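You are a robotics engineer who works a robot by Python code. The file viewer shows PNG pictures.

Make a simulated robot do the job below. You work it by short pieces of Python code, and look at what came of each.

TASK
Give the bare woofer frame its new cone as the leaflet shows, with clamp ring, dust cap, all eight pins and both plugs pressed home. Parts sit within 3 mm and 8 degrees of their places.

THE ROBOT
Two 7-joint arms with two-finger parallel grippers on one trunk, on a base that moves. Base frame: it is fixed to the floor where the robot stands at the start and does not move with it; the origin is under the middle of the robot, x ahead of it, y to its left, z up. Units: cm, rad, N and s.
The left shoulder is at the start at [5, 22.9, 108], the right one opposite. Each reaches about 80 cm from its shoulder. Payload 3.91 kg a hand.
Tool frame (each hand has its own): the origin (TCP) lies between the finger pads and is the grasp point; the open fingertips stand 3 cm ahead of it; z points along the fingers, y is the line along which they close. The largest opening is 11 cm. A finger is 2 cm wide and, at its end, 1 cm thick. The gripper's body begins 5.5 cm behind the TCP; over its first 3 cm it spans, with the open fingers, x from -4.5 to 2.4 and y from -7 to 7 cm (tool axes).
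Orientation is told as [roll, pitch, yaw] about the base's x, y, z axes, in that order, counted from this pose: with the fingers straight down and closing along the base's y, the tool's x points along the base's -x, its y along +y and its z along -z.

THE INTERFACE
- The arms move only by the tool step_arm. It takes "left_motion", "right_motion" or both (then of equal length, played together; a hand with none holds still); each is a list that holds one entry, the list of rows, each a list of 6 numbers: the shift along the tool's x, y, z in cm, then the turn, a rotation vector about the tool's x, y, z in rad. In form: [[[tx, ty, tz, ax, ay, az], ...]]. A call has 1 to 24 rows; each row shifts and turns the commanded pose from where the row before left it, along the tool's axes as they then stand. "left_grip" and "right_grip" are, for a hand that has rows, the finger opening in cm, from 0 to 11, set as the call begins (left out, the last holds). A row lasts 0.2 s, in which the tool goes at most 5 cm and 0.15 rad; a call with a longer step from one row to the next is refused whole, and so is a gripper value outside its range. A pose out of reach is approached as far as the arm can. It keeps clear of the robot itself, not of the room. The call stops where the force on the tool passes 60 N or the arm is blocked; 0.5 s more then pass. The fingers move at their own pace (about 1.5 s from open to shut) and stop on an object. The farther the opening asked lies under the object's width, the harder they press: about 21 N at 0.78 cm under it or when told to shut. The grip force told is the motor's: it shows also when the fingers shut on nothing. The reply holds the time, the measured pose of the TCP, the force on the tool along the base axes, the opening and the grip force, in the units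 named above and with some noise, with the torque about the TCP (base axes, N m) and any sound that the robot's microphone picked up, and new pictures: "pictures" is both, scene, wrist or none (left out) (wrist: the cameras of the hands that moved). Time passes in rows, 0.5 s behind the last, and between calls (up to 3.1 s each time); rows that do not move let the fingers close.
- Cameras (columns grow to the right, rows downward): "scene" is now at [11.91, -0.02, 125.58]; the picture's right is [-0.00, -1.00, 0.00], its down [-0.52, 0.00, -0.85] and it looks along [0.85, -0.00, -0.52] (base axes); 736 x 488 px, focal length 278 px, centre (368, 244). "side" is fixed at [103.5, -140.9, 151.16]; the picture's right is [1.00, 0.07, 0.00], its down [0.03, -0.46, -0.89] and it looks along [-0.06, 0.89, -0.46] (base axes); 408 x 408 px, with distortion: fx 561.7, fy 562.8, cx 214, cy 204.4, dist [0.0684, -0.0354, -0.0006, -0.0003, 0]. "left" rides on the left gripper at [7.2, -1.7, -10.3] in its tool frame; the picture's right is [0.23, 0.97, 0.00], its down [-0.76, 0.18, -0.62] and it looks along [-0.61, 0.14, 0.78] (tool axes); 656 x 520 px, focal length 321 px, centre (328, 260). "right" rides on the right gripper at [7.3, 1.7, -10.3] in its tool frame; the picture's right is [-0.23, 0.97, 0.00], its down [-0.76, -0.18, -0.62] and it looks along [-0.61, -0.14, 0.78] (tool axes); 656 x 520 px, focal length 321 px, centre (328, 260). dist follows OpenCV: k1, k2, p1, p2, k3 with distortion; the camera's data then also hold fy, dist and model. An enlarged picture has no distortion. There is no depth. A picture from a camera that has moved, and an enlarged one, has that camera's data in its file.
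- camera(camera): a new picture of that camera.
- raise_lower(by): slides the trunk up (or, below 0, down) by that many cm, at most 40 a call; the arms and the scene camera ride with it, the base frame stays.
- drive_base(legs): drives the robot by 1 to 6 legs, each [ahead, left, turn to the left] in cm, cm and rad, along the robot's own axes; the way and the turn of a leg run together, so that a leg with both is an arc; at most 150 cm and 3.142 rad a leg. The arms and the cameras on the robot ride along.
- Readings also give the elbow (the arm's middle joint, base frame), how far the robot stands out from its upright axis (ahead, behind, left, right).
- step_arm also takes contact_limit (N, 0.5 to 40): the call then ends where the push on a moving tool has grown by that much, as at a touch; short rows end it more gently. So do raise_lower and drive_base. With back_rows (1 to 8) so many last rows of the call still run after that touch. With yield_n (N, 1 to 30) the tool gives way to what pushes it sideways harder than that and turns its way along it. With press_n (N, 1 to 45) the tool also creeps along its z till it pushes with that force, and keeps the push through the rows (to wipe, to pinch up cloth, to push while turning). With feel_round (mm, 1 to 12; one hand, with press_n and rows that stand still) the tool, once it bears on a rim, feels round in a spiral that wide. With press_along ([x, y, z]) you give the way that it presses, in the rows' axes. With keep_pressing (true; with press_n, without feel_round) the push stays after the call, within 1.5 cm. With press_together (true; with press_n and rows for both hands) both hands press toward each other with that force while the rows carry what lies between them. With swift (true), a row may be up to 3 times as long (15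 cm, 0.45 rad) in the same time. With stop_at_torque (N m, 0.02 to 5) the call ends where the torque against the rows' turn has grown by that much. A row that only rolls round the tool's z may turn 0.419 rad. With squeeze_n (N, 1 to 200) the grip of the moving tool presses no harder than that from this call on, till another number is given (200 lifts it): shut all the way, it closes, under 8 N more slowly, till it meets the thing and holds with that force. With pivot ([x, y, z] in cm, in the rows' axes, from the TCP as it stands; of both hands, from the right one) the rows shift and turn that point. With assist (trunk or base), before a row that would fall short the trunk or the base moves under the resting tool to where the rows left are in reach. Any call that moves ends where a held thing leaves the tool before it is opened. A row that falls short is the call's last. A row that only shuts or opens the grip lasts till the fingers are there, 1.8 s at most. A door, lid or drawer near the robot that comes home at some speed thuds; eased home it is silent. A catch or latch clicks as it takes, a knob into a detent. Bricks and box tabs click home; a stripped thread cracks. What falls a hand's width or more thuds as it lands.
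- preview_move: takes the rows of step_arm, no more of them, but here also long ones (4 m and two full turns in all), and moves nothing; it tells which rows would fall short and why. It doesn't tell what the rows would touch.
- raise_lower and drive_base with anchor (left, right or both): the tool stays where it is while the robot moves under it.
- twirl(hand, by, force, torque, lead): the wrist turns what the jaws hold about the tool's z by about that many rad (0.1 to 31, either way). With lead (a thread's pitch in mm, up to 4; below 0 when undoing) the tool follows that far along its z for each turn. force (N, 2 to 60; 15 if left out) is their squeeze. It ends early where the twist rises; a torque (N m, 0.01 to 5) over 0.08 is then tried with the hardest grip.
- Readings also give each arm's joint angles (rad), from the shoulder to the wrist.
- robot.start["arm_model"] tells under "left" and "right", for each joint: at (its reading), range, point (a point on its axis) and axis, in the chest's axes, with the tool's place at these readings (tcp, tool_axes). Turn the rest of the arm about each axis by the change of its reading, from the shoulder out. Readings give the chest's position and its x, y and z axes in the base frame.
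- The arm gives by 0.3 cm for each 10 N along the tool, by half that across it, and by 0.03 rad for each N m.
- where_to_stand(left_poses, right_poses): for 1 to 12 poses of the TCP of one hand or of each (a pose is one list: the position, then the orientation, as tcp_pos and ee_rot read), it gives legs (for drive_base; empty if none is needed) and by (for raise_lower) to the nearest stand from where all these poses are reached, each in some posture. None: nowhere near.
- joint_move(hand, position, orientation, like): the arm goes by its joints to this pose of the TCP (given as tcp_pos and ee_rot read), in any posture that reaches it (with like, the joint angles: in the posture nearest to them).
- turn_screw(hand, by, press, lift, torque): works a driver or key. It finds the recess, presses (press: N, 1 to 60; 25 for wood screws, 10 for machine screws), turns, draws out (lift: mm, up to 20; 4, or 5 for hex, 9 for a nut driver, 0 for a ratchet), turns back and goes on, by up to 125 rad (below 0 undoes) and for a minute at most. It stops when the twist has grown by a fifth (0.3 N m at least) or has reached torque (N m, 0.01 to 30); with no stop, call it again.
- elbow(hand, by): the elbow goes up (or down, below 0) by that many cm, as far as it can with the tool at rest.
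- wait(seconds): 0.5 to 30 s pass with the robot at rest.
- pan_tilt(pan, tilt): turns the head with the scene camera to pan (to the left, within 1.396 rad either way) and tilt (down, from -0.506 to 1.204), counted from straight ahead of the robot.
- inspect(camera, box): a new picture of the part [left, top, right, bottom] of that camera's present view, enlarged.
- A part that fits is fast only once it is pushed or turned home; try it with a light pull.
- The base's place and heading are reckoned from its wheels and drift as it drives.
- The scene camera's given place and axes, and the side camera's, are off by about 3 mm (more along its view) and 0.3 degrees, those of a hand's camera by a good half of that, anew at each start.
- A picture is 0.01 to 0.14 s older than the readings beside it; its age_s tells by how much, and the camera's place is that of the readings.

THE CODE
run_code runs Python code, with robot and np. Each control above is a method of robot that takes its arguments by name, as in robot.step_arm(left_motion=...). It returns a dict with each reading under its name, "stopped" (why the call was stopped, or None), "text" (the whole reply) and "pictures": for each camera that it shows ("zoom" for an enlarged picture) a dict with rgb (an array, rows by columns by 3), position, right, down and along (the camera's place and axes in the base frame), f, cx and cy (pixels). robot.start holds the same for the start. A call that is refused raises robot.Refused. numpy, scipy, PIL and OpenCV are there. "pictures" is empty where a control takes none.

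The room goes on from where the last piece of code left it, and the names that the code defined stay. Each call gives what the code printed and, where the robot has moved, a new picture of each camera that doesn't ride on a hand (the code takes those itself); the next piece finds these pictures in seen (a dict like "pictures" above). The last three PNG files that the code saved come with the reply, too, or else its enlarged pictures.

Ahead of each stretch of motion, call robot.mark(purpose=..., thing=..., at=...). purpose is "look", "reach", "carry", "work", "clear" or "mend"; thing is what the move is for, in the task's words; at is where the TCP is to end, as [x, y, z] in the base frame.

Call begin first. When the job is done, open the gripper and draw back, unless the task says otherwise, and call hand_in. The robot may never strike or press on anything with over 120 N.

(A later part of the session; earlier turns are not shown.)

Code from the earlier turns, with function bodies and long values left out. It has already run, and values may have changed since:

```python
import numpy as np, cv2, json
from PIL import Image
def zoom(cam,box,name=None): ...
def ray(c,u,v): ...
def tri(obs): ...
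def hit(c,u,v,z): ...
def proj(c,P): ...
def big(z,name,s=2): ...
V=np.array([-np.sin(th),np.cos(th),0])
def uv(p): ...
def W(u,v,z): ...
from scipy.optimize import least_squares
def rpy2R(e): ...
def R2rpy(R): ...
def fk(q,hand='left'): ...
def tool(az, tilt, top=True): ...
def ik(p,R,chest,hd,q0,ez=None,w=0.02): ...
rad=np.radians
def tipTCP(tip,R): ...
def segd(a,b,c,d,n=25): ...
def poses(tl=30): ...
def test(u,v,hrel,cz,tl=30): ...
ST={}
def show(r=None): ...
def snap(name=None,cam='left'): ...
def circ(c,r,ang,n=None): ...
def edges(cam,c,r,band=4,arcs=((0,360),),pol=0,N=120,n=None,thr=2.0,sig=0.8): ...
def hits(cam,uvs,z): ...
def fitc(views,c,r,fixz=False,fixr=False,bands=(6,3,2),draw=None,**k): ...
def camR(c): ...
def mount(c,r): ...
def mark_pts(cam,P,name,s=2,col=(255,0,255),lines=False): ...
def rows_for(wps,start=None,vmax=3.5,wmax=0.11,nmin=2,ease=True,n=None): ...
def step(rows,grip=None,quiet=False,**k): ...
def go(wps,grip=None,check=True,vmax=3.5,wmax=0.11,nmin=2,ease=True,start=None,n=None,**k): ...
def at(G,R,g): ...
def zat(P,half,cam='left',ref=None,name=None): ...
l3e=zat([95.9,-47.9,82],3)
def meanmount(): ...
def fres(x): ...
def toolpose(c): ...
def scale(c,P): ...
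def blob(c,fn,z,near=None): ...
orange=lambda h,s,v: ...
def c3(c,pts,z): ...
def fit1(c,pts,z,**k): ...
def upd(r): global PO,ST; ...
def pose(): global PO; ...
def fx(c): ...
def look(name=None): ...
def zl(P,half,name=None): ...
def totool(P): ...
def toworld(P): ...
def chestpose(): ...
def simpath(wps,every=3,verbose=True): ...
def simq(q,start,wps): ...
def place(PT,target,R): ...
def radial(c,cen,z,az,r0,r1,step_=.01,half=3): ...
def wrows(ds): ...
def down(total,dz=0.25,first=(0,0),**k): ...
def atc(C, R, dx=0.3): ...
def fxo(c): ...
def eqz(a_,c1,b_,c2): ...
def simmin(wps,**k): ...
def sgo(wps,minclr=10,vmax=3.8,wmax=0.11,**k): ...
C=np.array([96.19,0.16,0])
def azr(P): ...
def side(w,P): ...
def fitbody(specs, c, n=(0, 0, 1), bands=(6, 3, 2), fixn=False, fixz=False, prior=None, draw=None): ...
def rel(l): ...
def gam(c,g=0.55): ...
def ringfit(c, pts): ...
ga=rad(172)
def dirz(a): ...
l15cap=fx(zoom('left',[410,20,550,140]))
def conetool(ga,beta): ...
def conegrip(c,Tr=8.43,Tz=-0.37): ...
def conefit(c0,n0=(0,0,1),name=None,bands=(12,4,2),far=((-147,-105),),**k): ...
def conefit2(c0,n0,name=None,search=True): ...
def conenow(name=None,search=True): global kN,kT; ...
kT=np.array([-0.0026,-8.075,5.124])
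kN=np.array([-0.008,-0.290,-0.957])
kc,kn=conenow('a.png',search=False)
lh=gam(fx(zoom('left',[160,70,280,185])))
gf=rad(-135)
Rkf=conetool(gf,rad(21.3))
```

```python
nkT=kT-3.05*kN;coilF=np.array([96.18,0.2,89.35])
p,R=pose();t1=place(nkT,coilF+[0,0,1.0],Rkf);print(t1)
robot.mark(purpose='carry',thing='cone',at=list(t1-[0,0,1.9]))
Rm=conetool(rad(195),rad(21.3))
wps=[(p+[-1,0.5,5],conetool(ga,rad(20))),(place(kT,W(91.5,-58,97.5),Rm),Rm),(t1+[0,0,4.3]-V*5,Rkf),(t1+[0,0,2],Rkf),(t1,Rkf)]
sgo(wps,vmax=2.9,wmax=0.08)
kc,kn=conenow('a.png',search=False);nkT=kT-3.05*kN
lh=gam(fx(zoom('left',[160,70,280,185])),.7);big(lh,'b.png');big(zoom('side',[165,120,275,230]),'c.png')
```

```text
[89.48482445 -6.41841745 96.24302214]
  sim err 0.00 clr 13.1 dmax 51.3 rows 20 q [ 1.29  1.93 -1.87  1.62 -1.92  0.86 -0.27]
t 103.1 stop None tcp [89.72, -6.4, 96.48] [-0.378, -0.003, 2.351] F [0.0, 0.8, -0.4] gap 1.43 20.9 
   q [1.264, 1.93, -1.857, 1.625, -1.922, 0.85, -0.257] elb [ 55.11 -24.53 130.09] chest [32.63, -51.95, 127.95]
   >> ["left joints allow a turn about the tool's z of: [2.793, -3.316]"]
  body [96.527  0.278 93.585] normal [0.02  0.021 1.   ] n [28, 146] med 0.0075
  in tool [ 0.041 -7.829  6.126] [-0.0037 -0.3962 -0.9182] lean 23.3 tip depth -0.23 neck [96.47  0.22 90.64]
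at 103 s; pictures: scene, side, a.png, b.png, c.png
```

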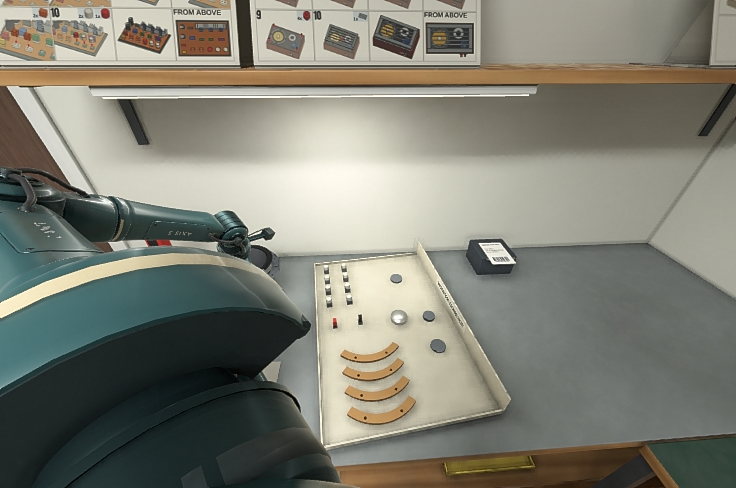

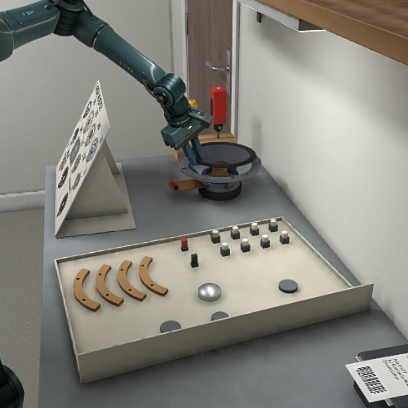

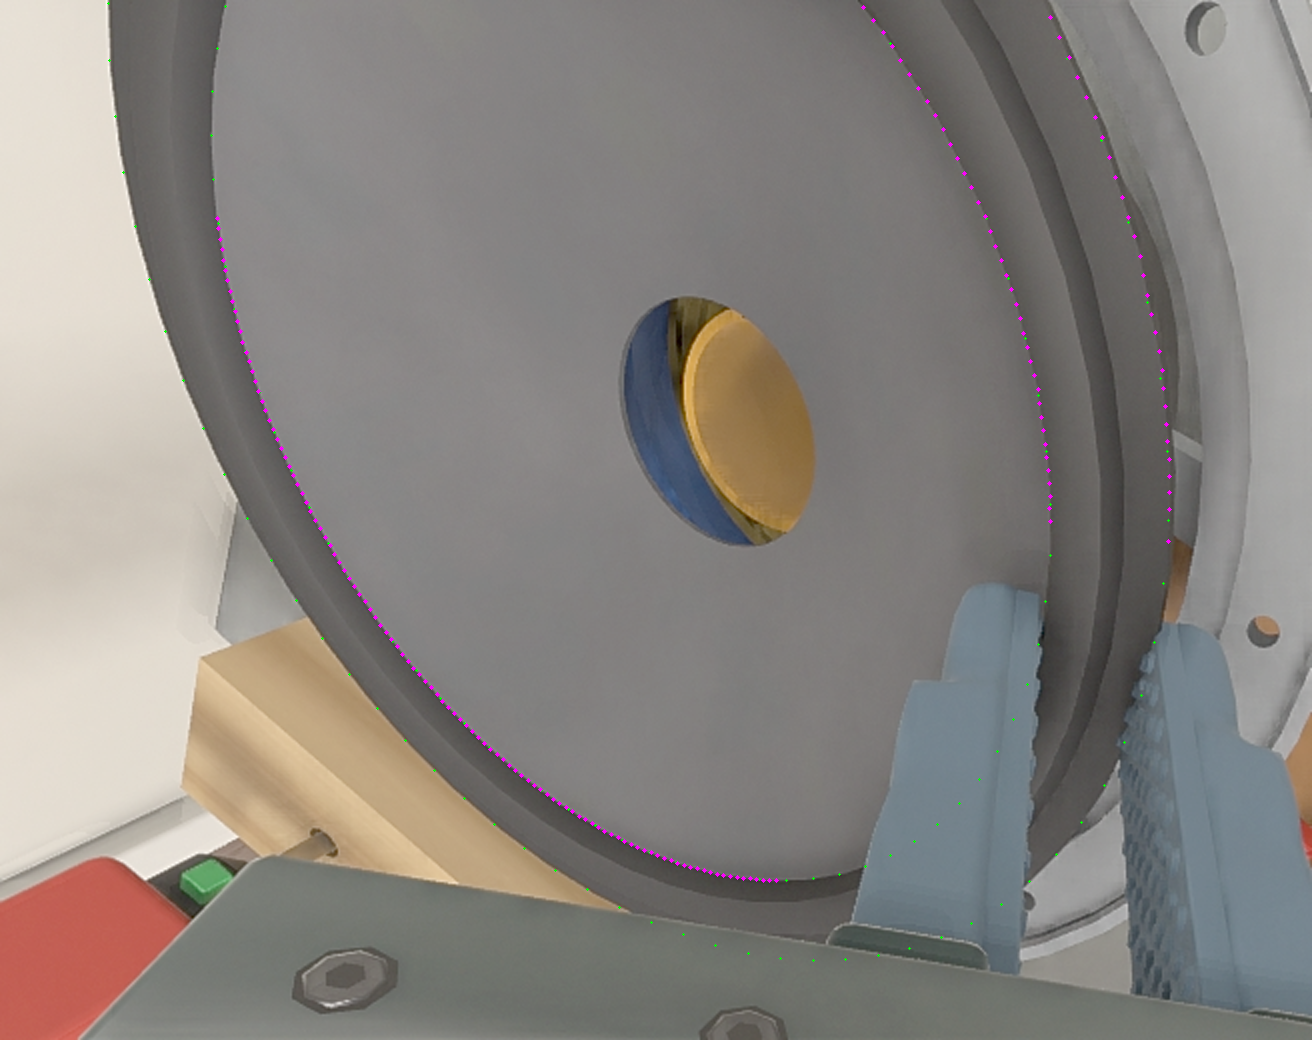

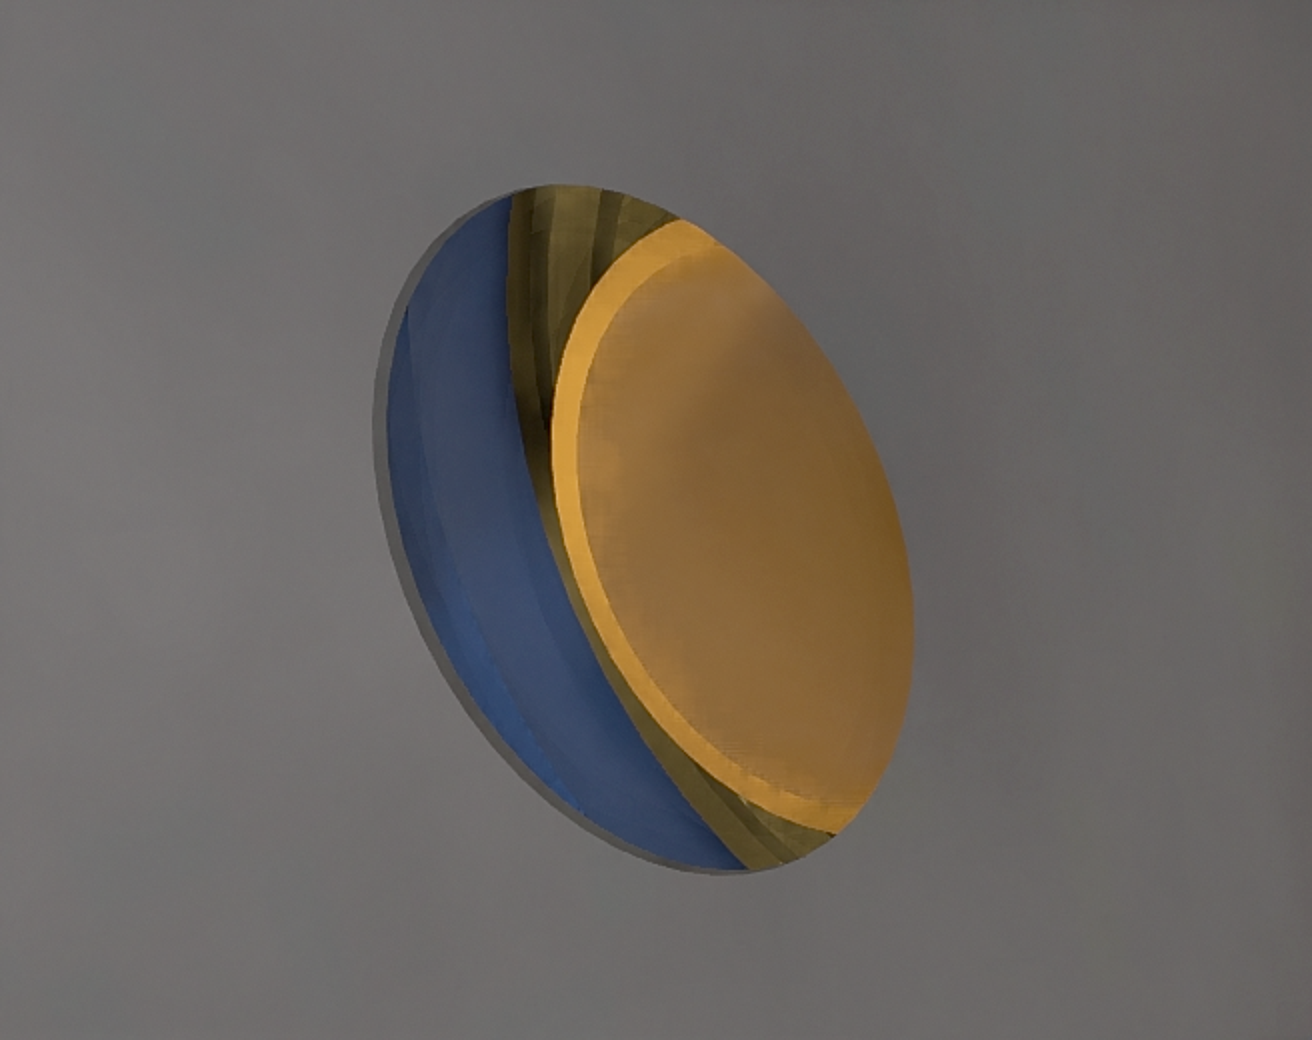

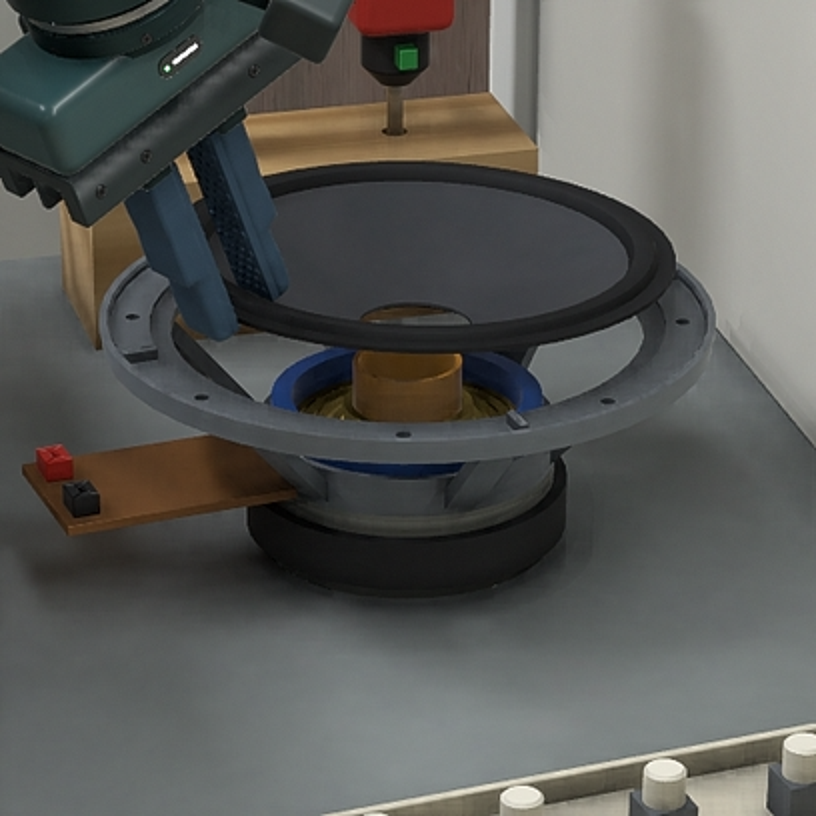

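```python
pts=np.array([(680,220),(590,295),(553,450),(600,650),(720,780),(830,833)])/2
for zz in (89.3,89.4): print(c3(lh,pts,zz))
c0,r0=c3(lh,pts,89.35)
cl,_=fitbody([(lh,2.0,0,dict(arcs=((-5,140),),pol=-1,N=200))],c0,bands=(4,2),fixn=True)
cl2,_=fitbody([(lh,2.0,0,dict(arcs=((-5,140),),pol=-1,N=200))],c0,bands=(4,2),fixn=True,fixz=True)
lr=fx(zoom('left',[300,0,450,215]));Image.fromarray(lr['rgb']).save('a.png')
for a in (-87.8,-132.8):
    h0=C+10.12*dirz(rad(a))+[0,0,90.9];h,_=fitc([lr],h0,0.28,fixz=True,bands=(8,4,2),N=40);print('   centre from hole',h-10.12*dirz(rad(a)))
print('neck',toworld(nkT))
```

```text
(array([96.18693823,  0.11137995, 89.3       ]), np.float64(1.9964536453785553))
(array([96.16965046,  0.03570613, 89.4       ]), np.float64(1.9850101452264746))
  body [96.168  0.022 89.374] normal [0. 0. 1.] n [80] med 0.0017
  body [96.174  0.043 89.35 ] normal [0. 0. 1.] n [80] med 0.0015
  circle [96.552 -9.963 90.9  ] r 0.266 n [33] med res 0.002
   centre from hole [96.16312383  0.14948842 90.9       ]
  circle [89.295 -7.283 90.9  ] r 0.264 n [40] med res 0.003
   centre from hole [96.17087919  0.14257614 90.9       ]
neck [96.46677998  0.21372219 90.53600763]
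at 103 s; pictures: a.png
```

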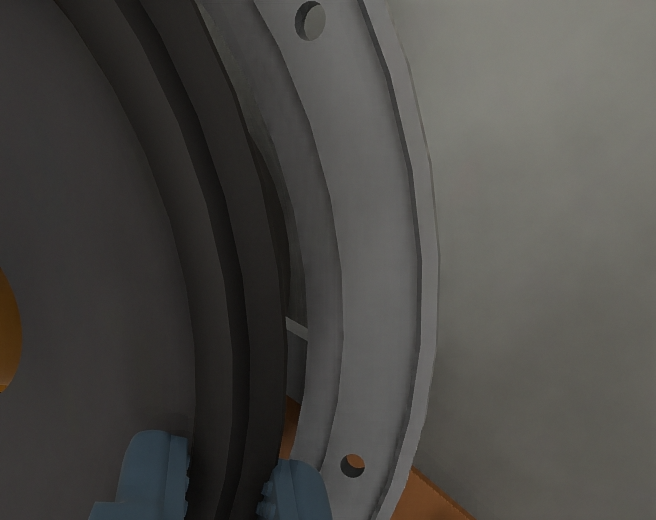

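```python
d=np.array([96.17,0.08,89.35+0.33])-toworld(nkT)
step(wrows([d*[.6,.6,.35],d*[.4,.4,.4],d*[0,0,.25]]),contact_limit=2.5)
lh=gam(fx(zoom('left',[160,70,280,185])),.7);big(lh,'b.png')
cl,_=fitbody([(lh,2.0,0,dict(arcs=((-15,150),),pol=-1,N=200))],[96.17,0.08,89.35],bands=(12,4,2),fixn=True,draw='a.png')
print('neck',toworld(nkT),toworld(nkT)-cl)
```

```text
t 104.0 stop None tcp [89.32, -6.59, 95.49] [-0.378, -0.003, 2.351] F [-0.1, -0.8, -1.1] gap 1.43 21.1 
   q [1.255, 1.922, -1.88, 1.627, -1.936, 0.826, -0.229] elb [ 55.04 -24.26 130.25] chest [32.63, -51.95, 127.95]
   >> ["left joints allow a turn about the tool's z of: [2.793, -3.316]"]
  body [96.186 -0.039 89.301] normal [0. 0. 1.] n [91] med 0.0014
neck [96.15459068 -0.00407186 89.60974244] [-0.0313474   0.03500447  0.30867367]
at 104 s; pictures: scene, side, b.png, a.png
```

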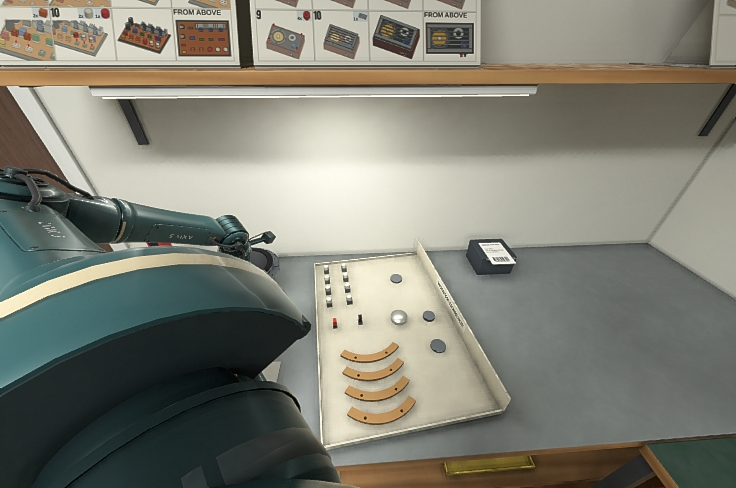

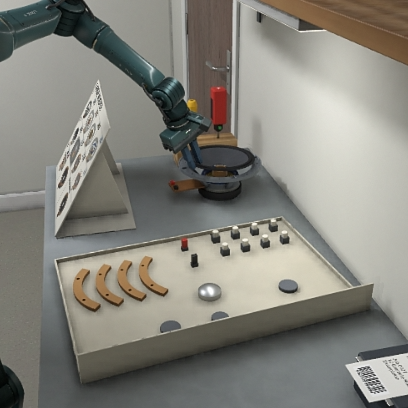

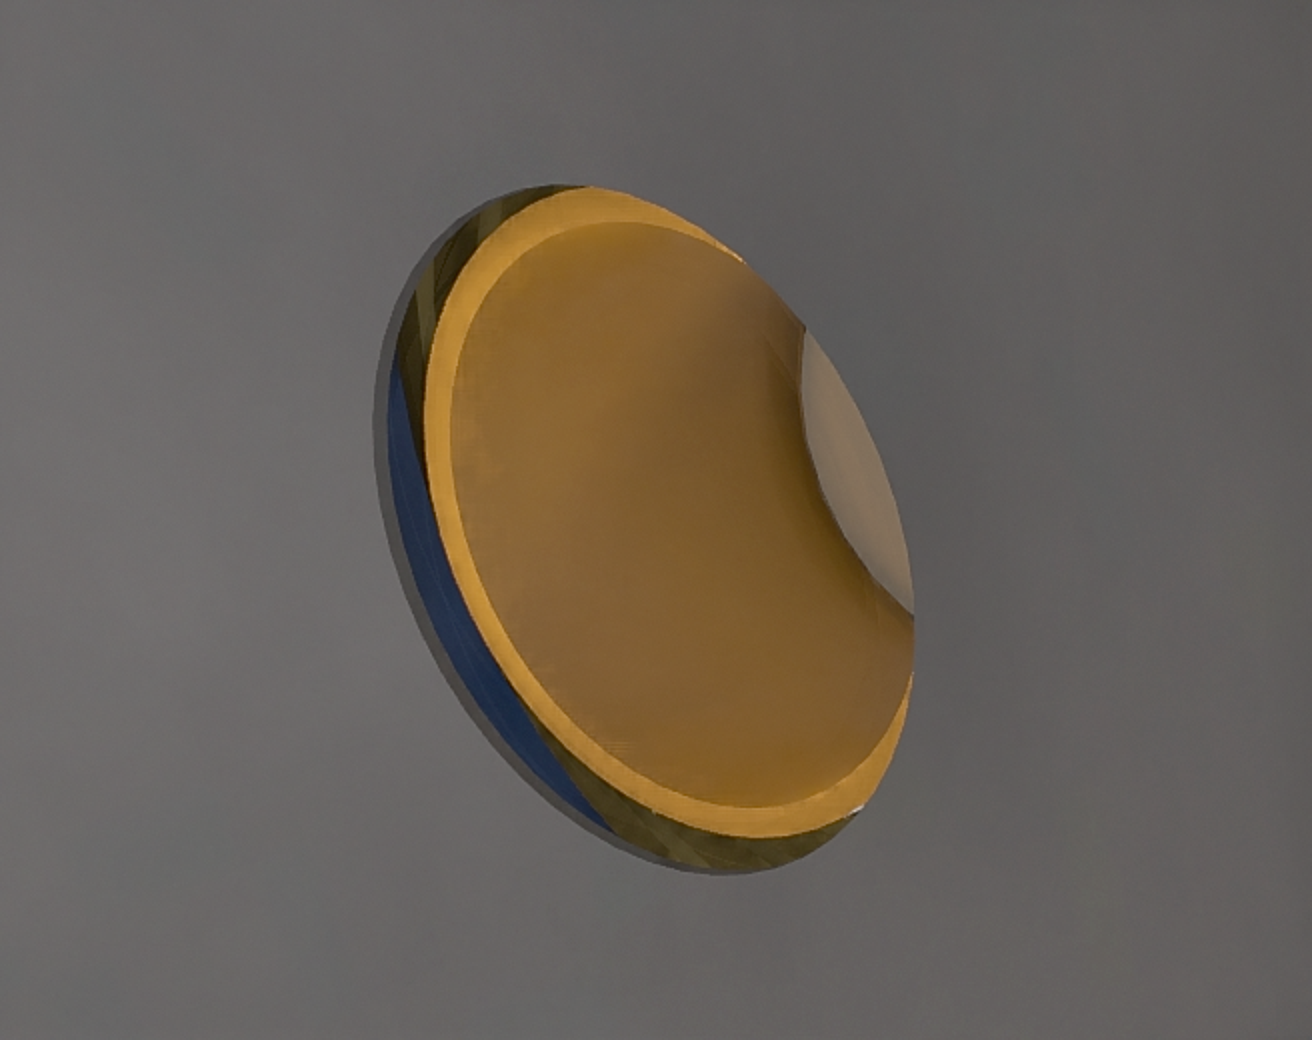

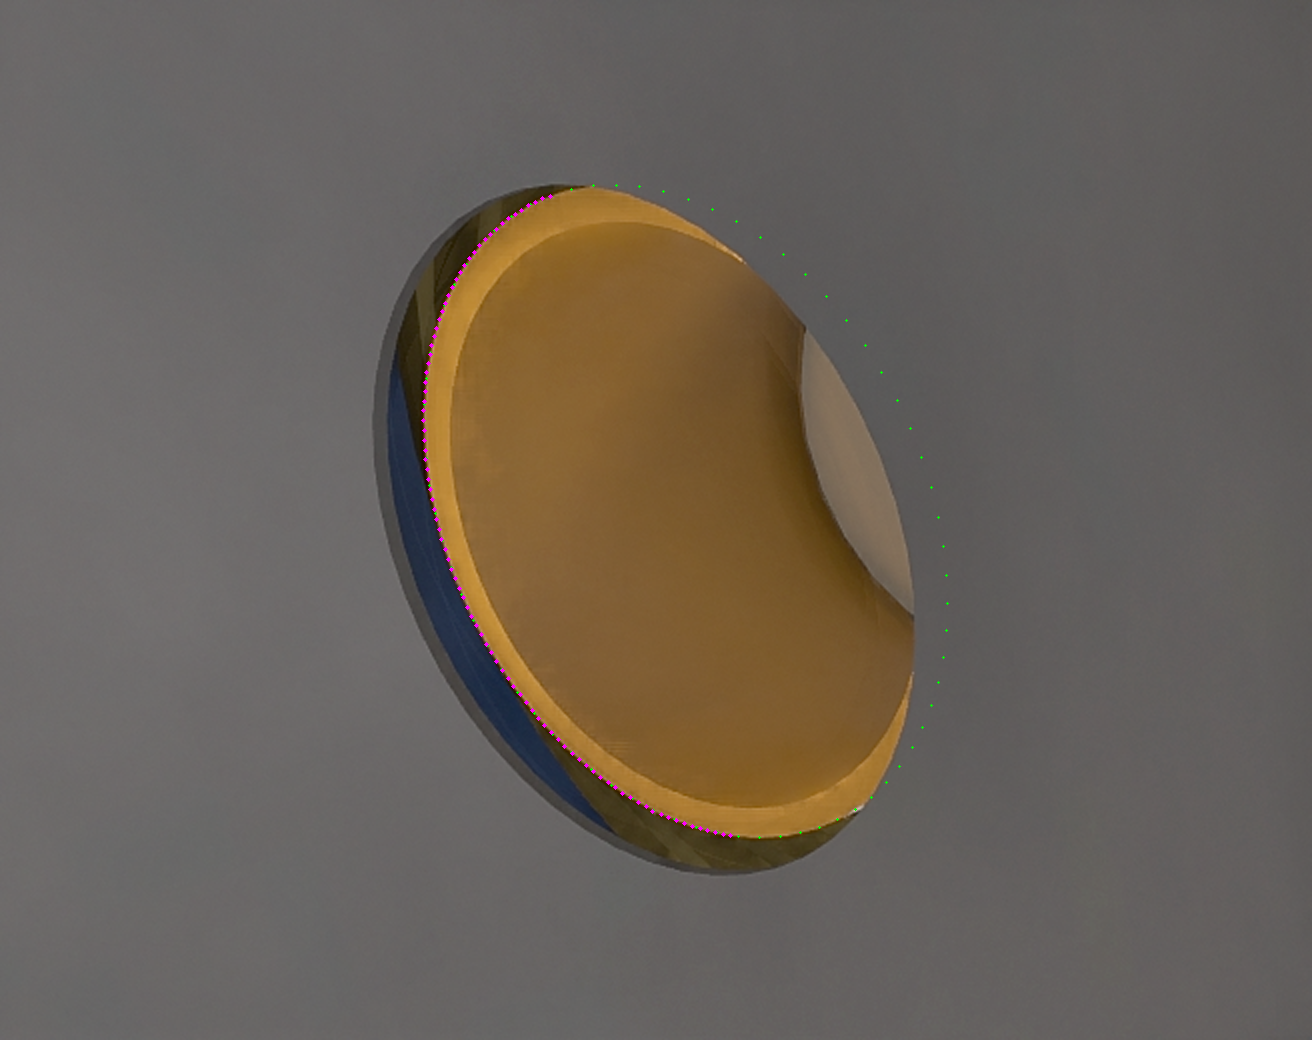

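```python
step(wrows([[0.025,-0.02,-0.12]]+[[0,0,-0.14]]*10),contact_limit=2.2)
kc,kn=conenow(None,search=False)
big(gam(look()),'a.png');big(zoom('side',[170,130,270,230]),'c.png')
```

```text
t 106.8 stop stopped in row 11 (left hand): the force on the tool changed by as much as was asked; the commanded pose now lies on the row's line, as far along as the tool got tcp [89.34, -6.57, 94.3] [-0.372, -0.003, 2.353] F [1.5, 0.7, -0.2] gap 1.43 21.2 
   q [1.244, 1.894, -1.911, 1.6, -1.93, 0.787, -0.213] elb [ 55.88 -25.2  129.93] chest [32.62, -51.95, 127.95]
   >> ["left joints allow a turn about the tool's z of: [2.793, -3.316]", "stopped in row 11 (left hand): the force on the tool changed by as much as was asked; the commanded pose now lies on the row's line, as far along as the tool got"]
  body [96.201  0.061 91.35 ] normal [0.025 0.026 0.999] n [29, 146] med 0.0072
  in tool [ 0.037 -7.825  6.128] [-0.0046 -0.3969 -0.9179] lean 23.4 tip depth -0.23 neck [96.13 -0.02 88.4 ]
at 107 s; pictures: scene, side, a.png, c.png
```

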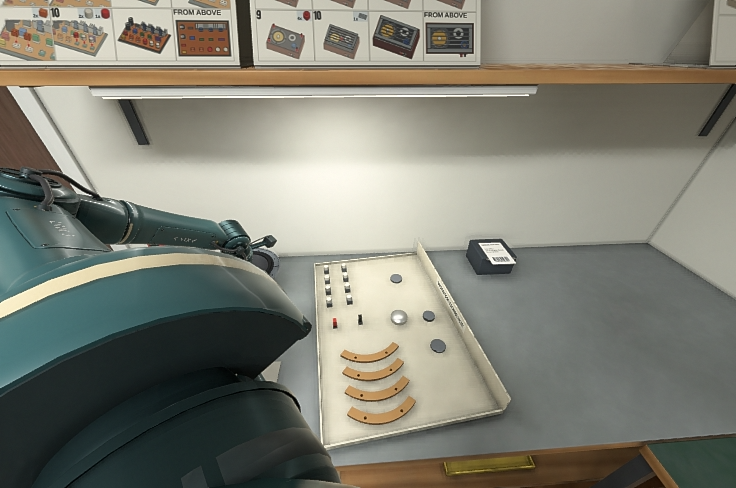

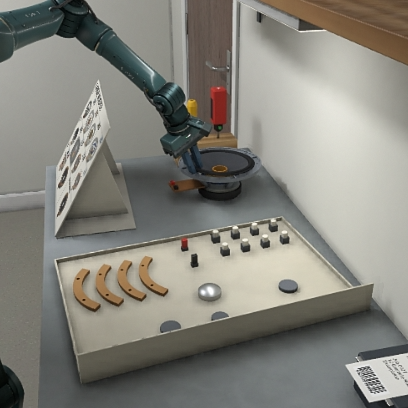

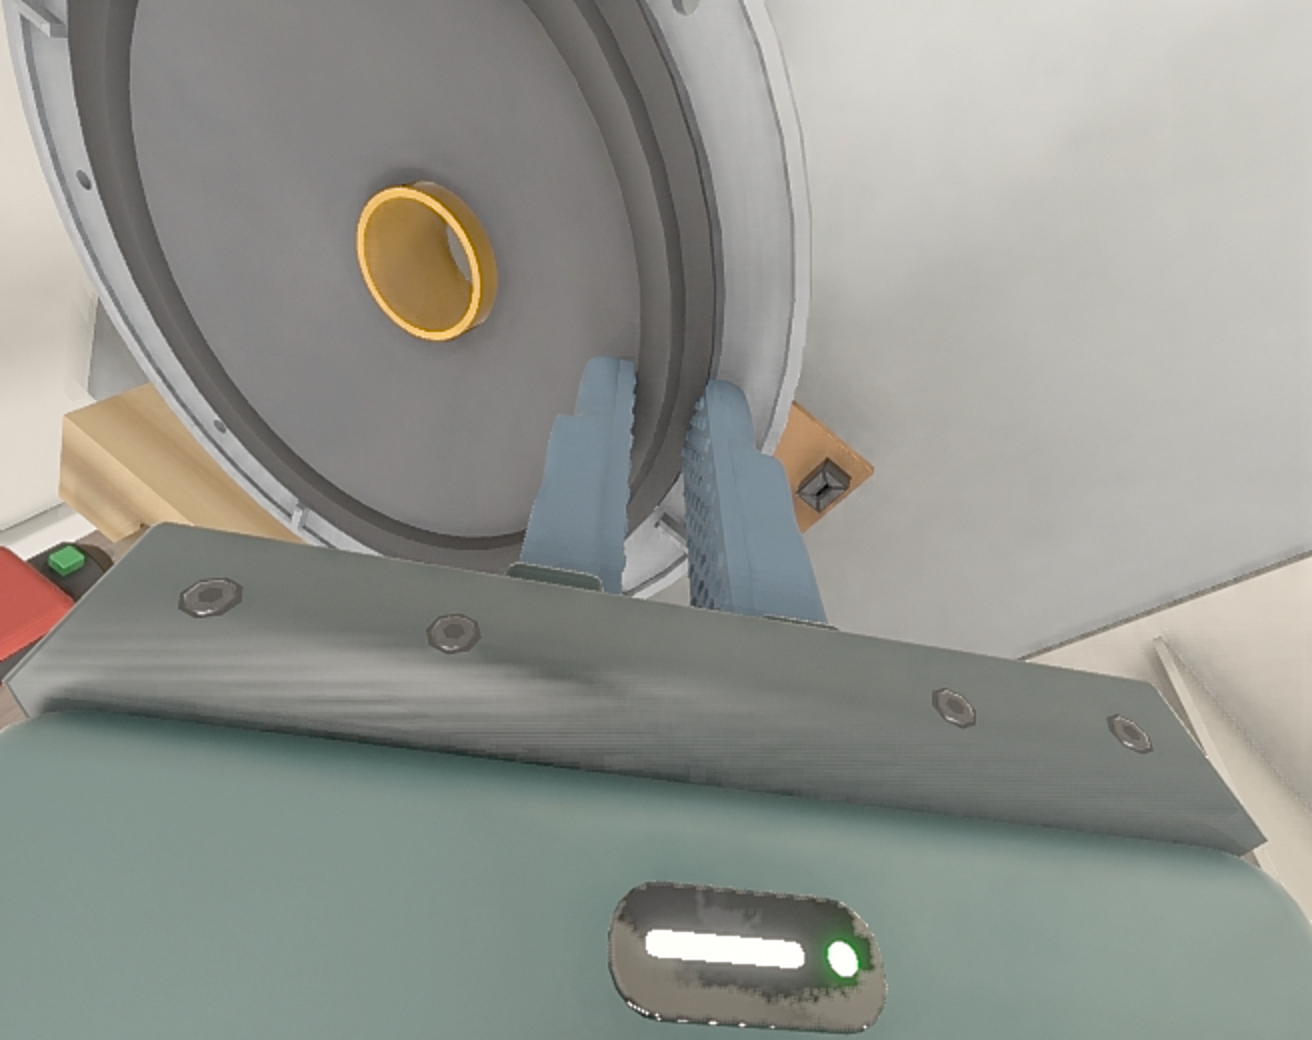

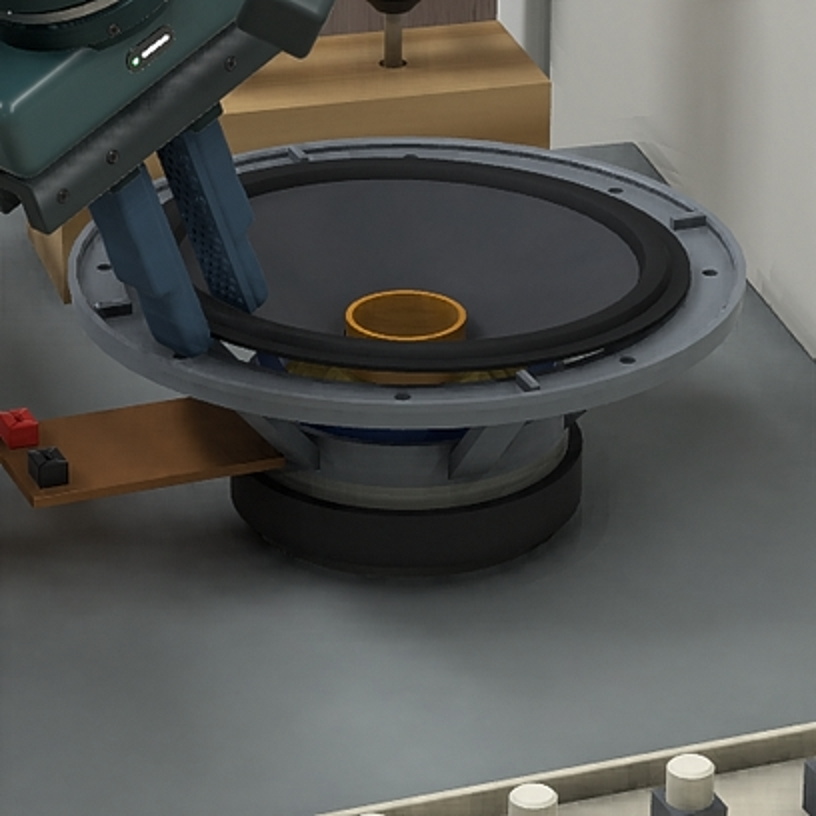

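```python
robot.mark(purpose='clear',thing='cone',at=list(pose()[0]-4*pose()[1][:,2]))
step(wrows([[0,0,0.13],[0,0,0.02],[0,0,0]]),grip=2.1,quiet=True)
step([[0,0,-0.8,0,0,0],[0,0,-1.6,0,0,0],[0,0,-1.6,0,0,0]])
kc,kn=conefit2(np.array([96.17,0.1,90.9]),np.array([0,0,1.]),name='a.png',search=False)
big(zoom('side',[170,130,270,230]),'c.png');big(gam(look()),'b.png')
```

```text
t 108.5 stop None tcp [88.36, -7.65, 98.25] [-0.373, -0.003, 2.353] F [-0.2, 0.5, -0.2] gap 2.13 0.0 
   q [1.234, 1.988, -1.787, 1.726, -1.934, 0.906, -0.227] elb [ 53.9  -23.76 131.04] chest [32.62, -51.95, 127.95]
   >> ["left joints allow a turn about the tool's z of: [2.793, -3.316]"]
  body [96.222  0.153 90.771] normal [-0.001  0.004  1.   ] n [1, 146] med 0.007
at 108 s; pictures: scene, side, a.png, c.png, b.png
```

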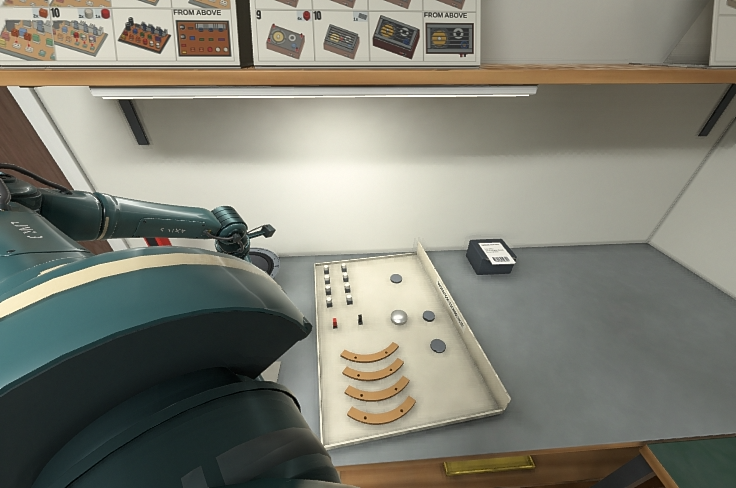

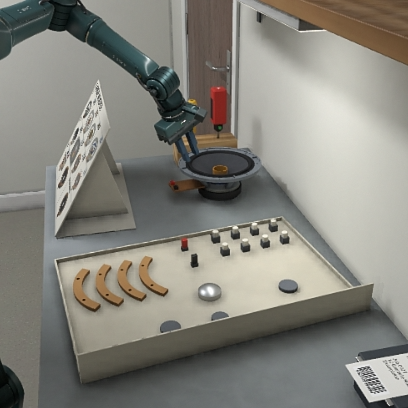

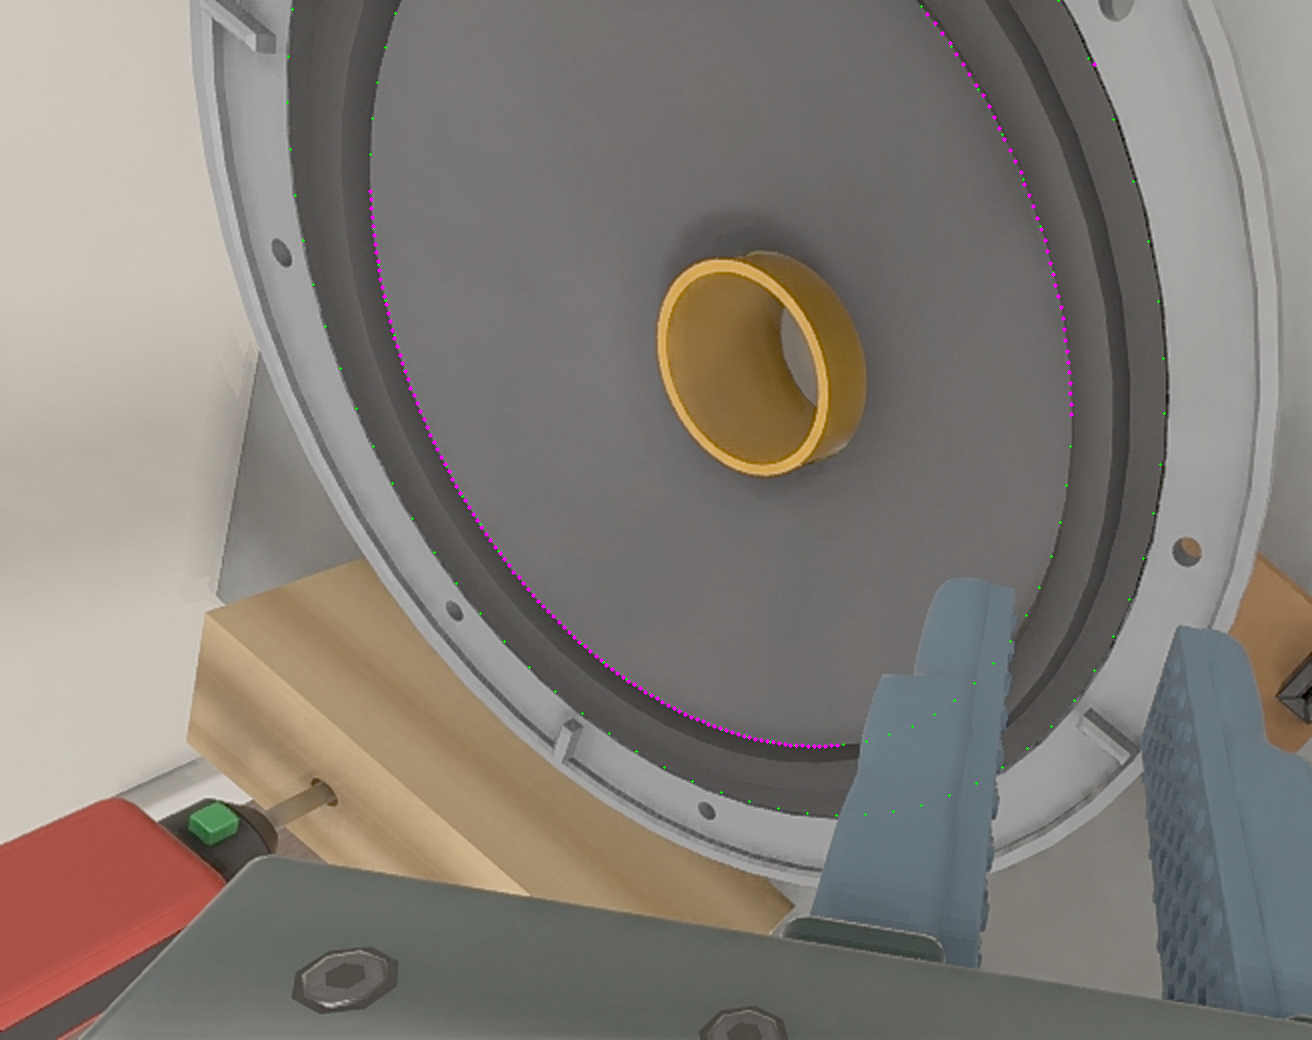

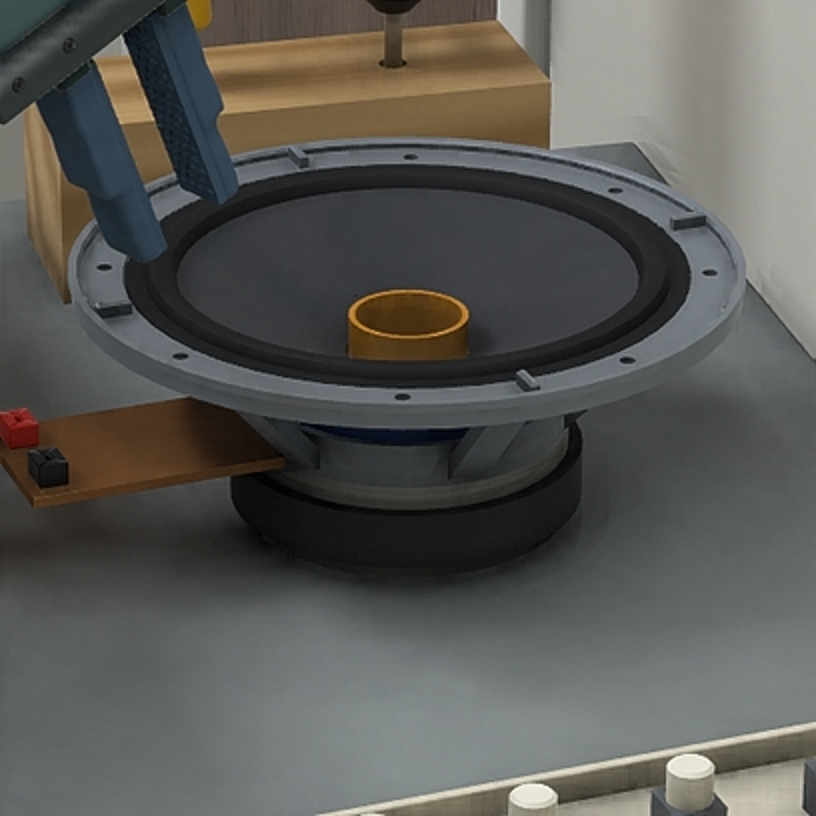

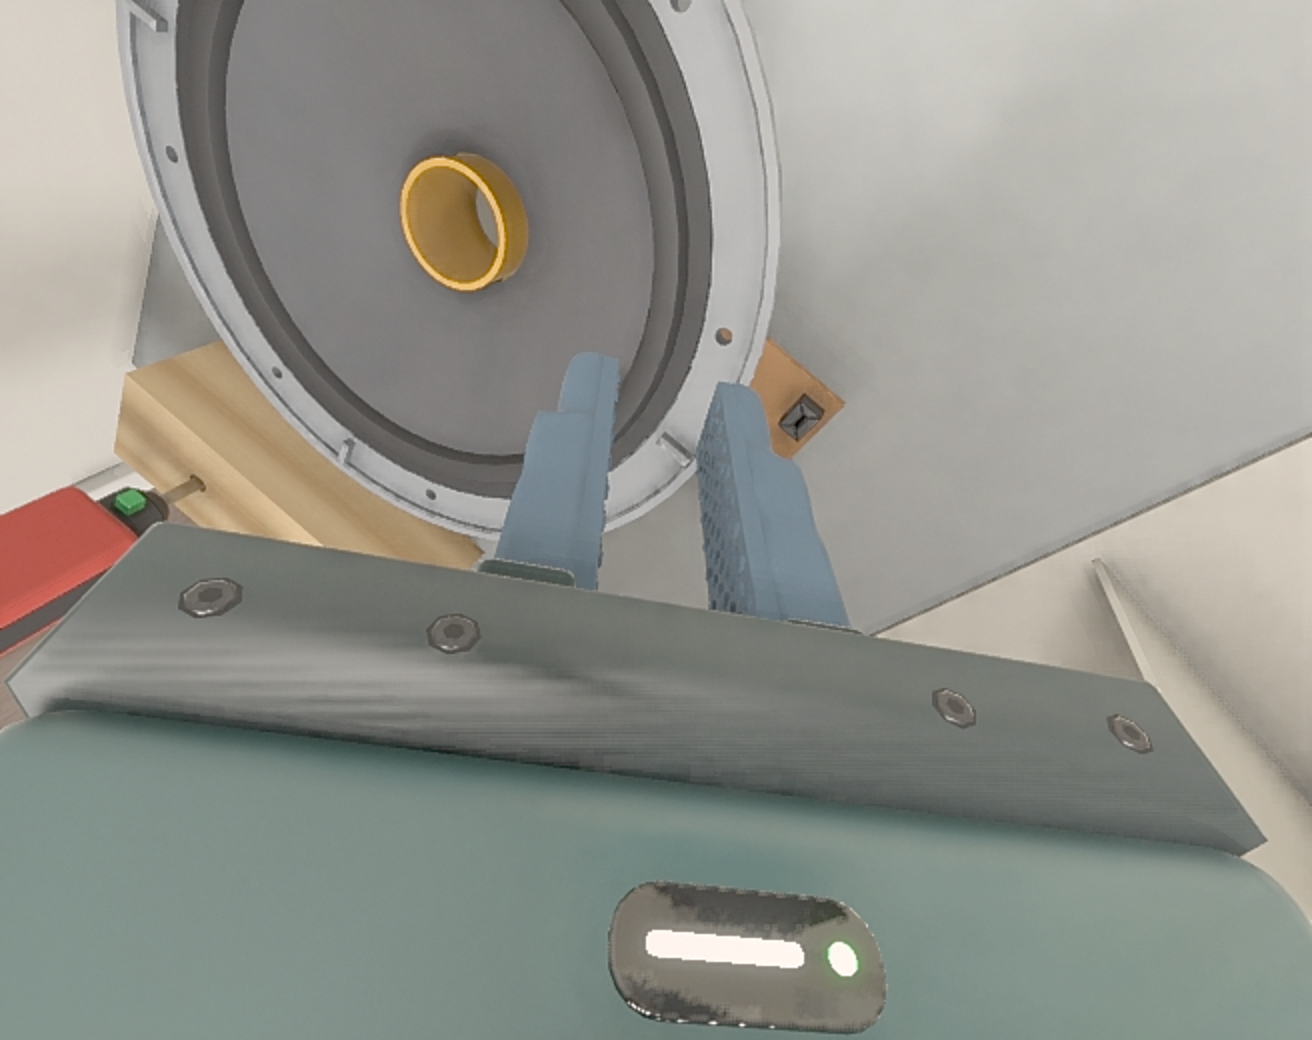

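```python
lsock=fx(zoom('left',[350,160,460,247]))
dcap=zoom('side',[175,258,243,326]);big(dcap,'a.png',3)
big(l15cap,'b.png');big(l3e,'c.png')
```

```text
at 108 s; pictures: a.png, b.png, c.png
```

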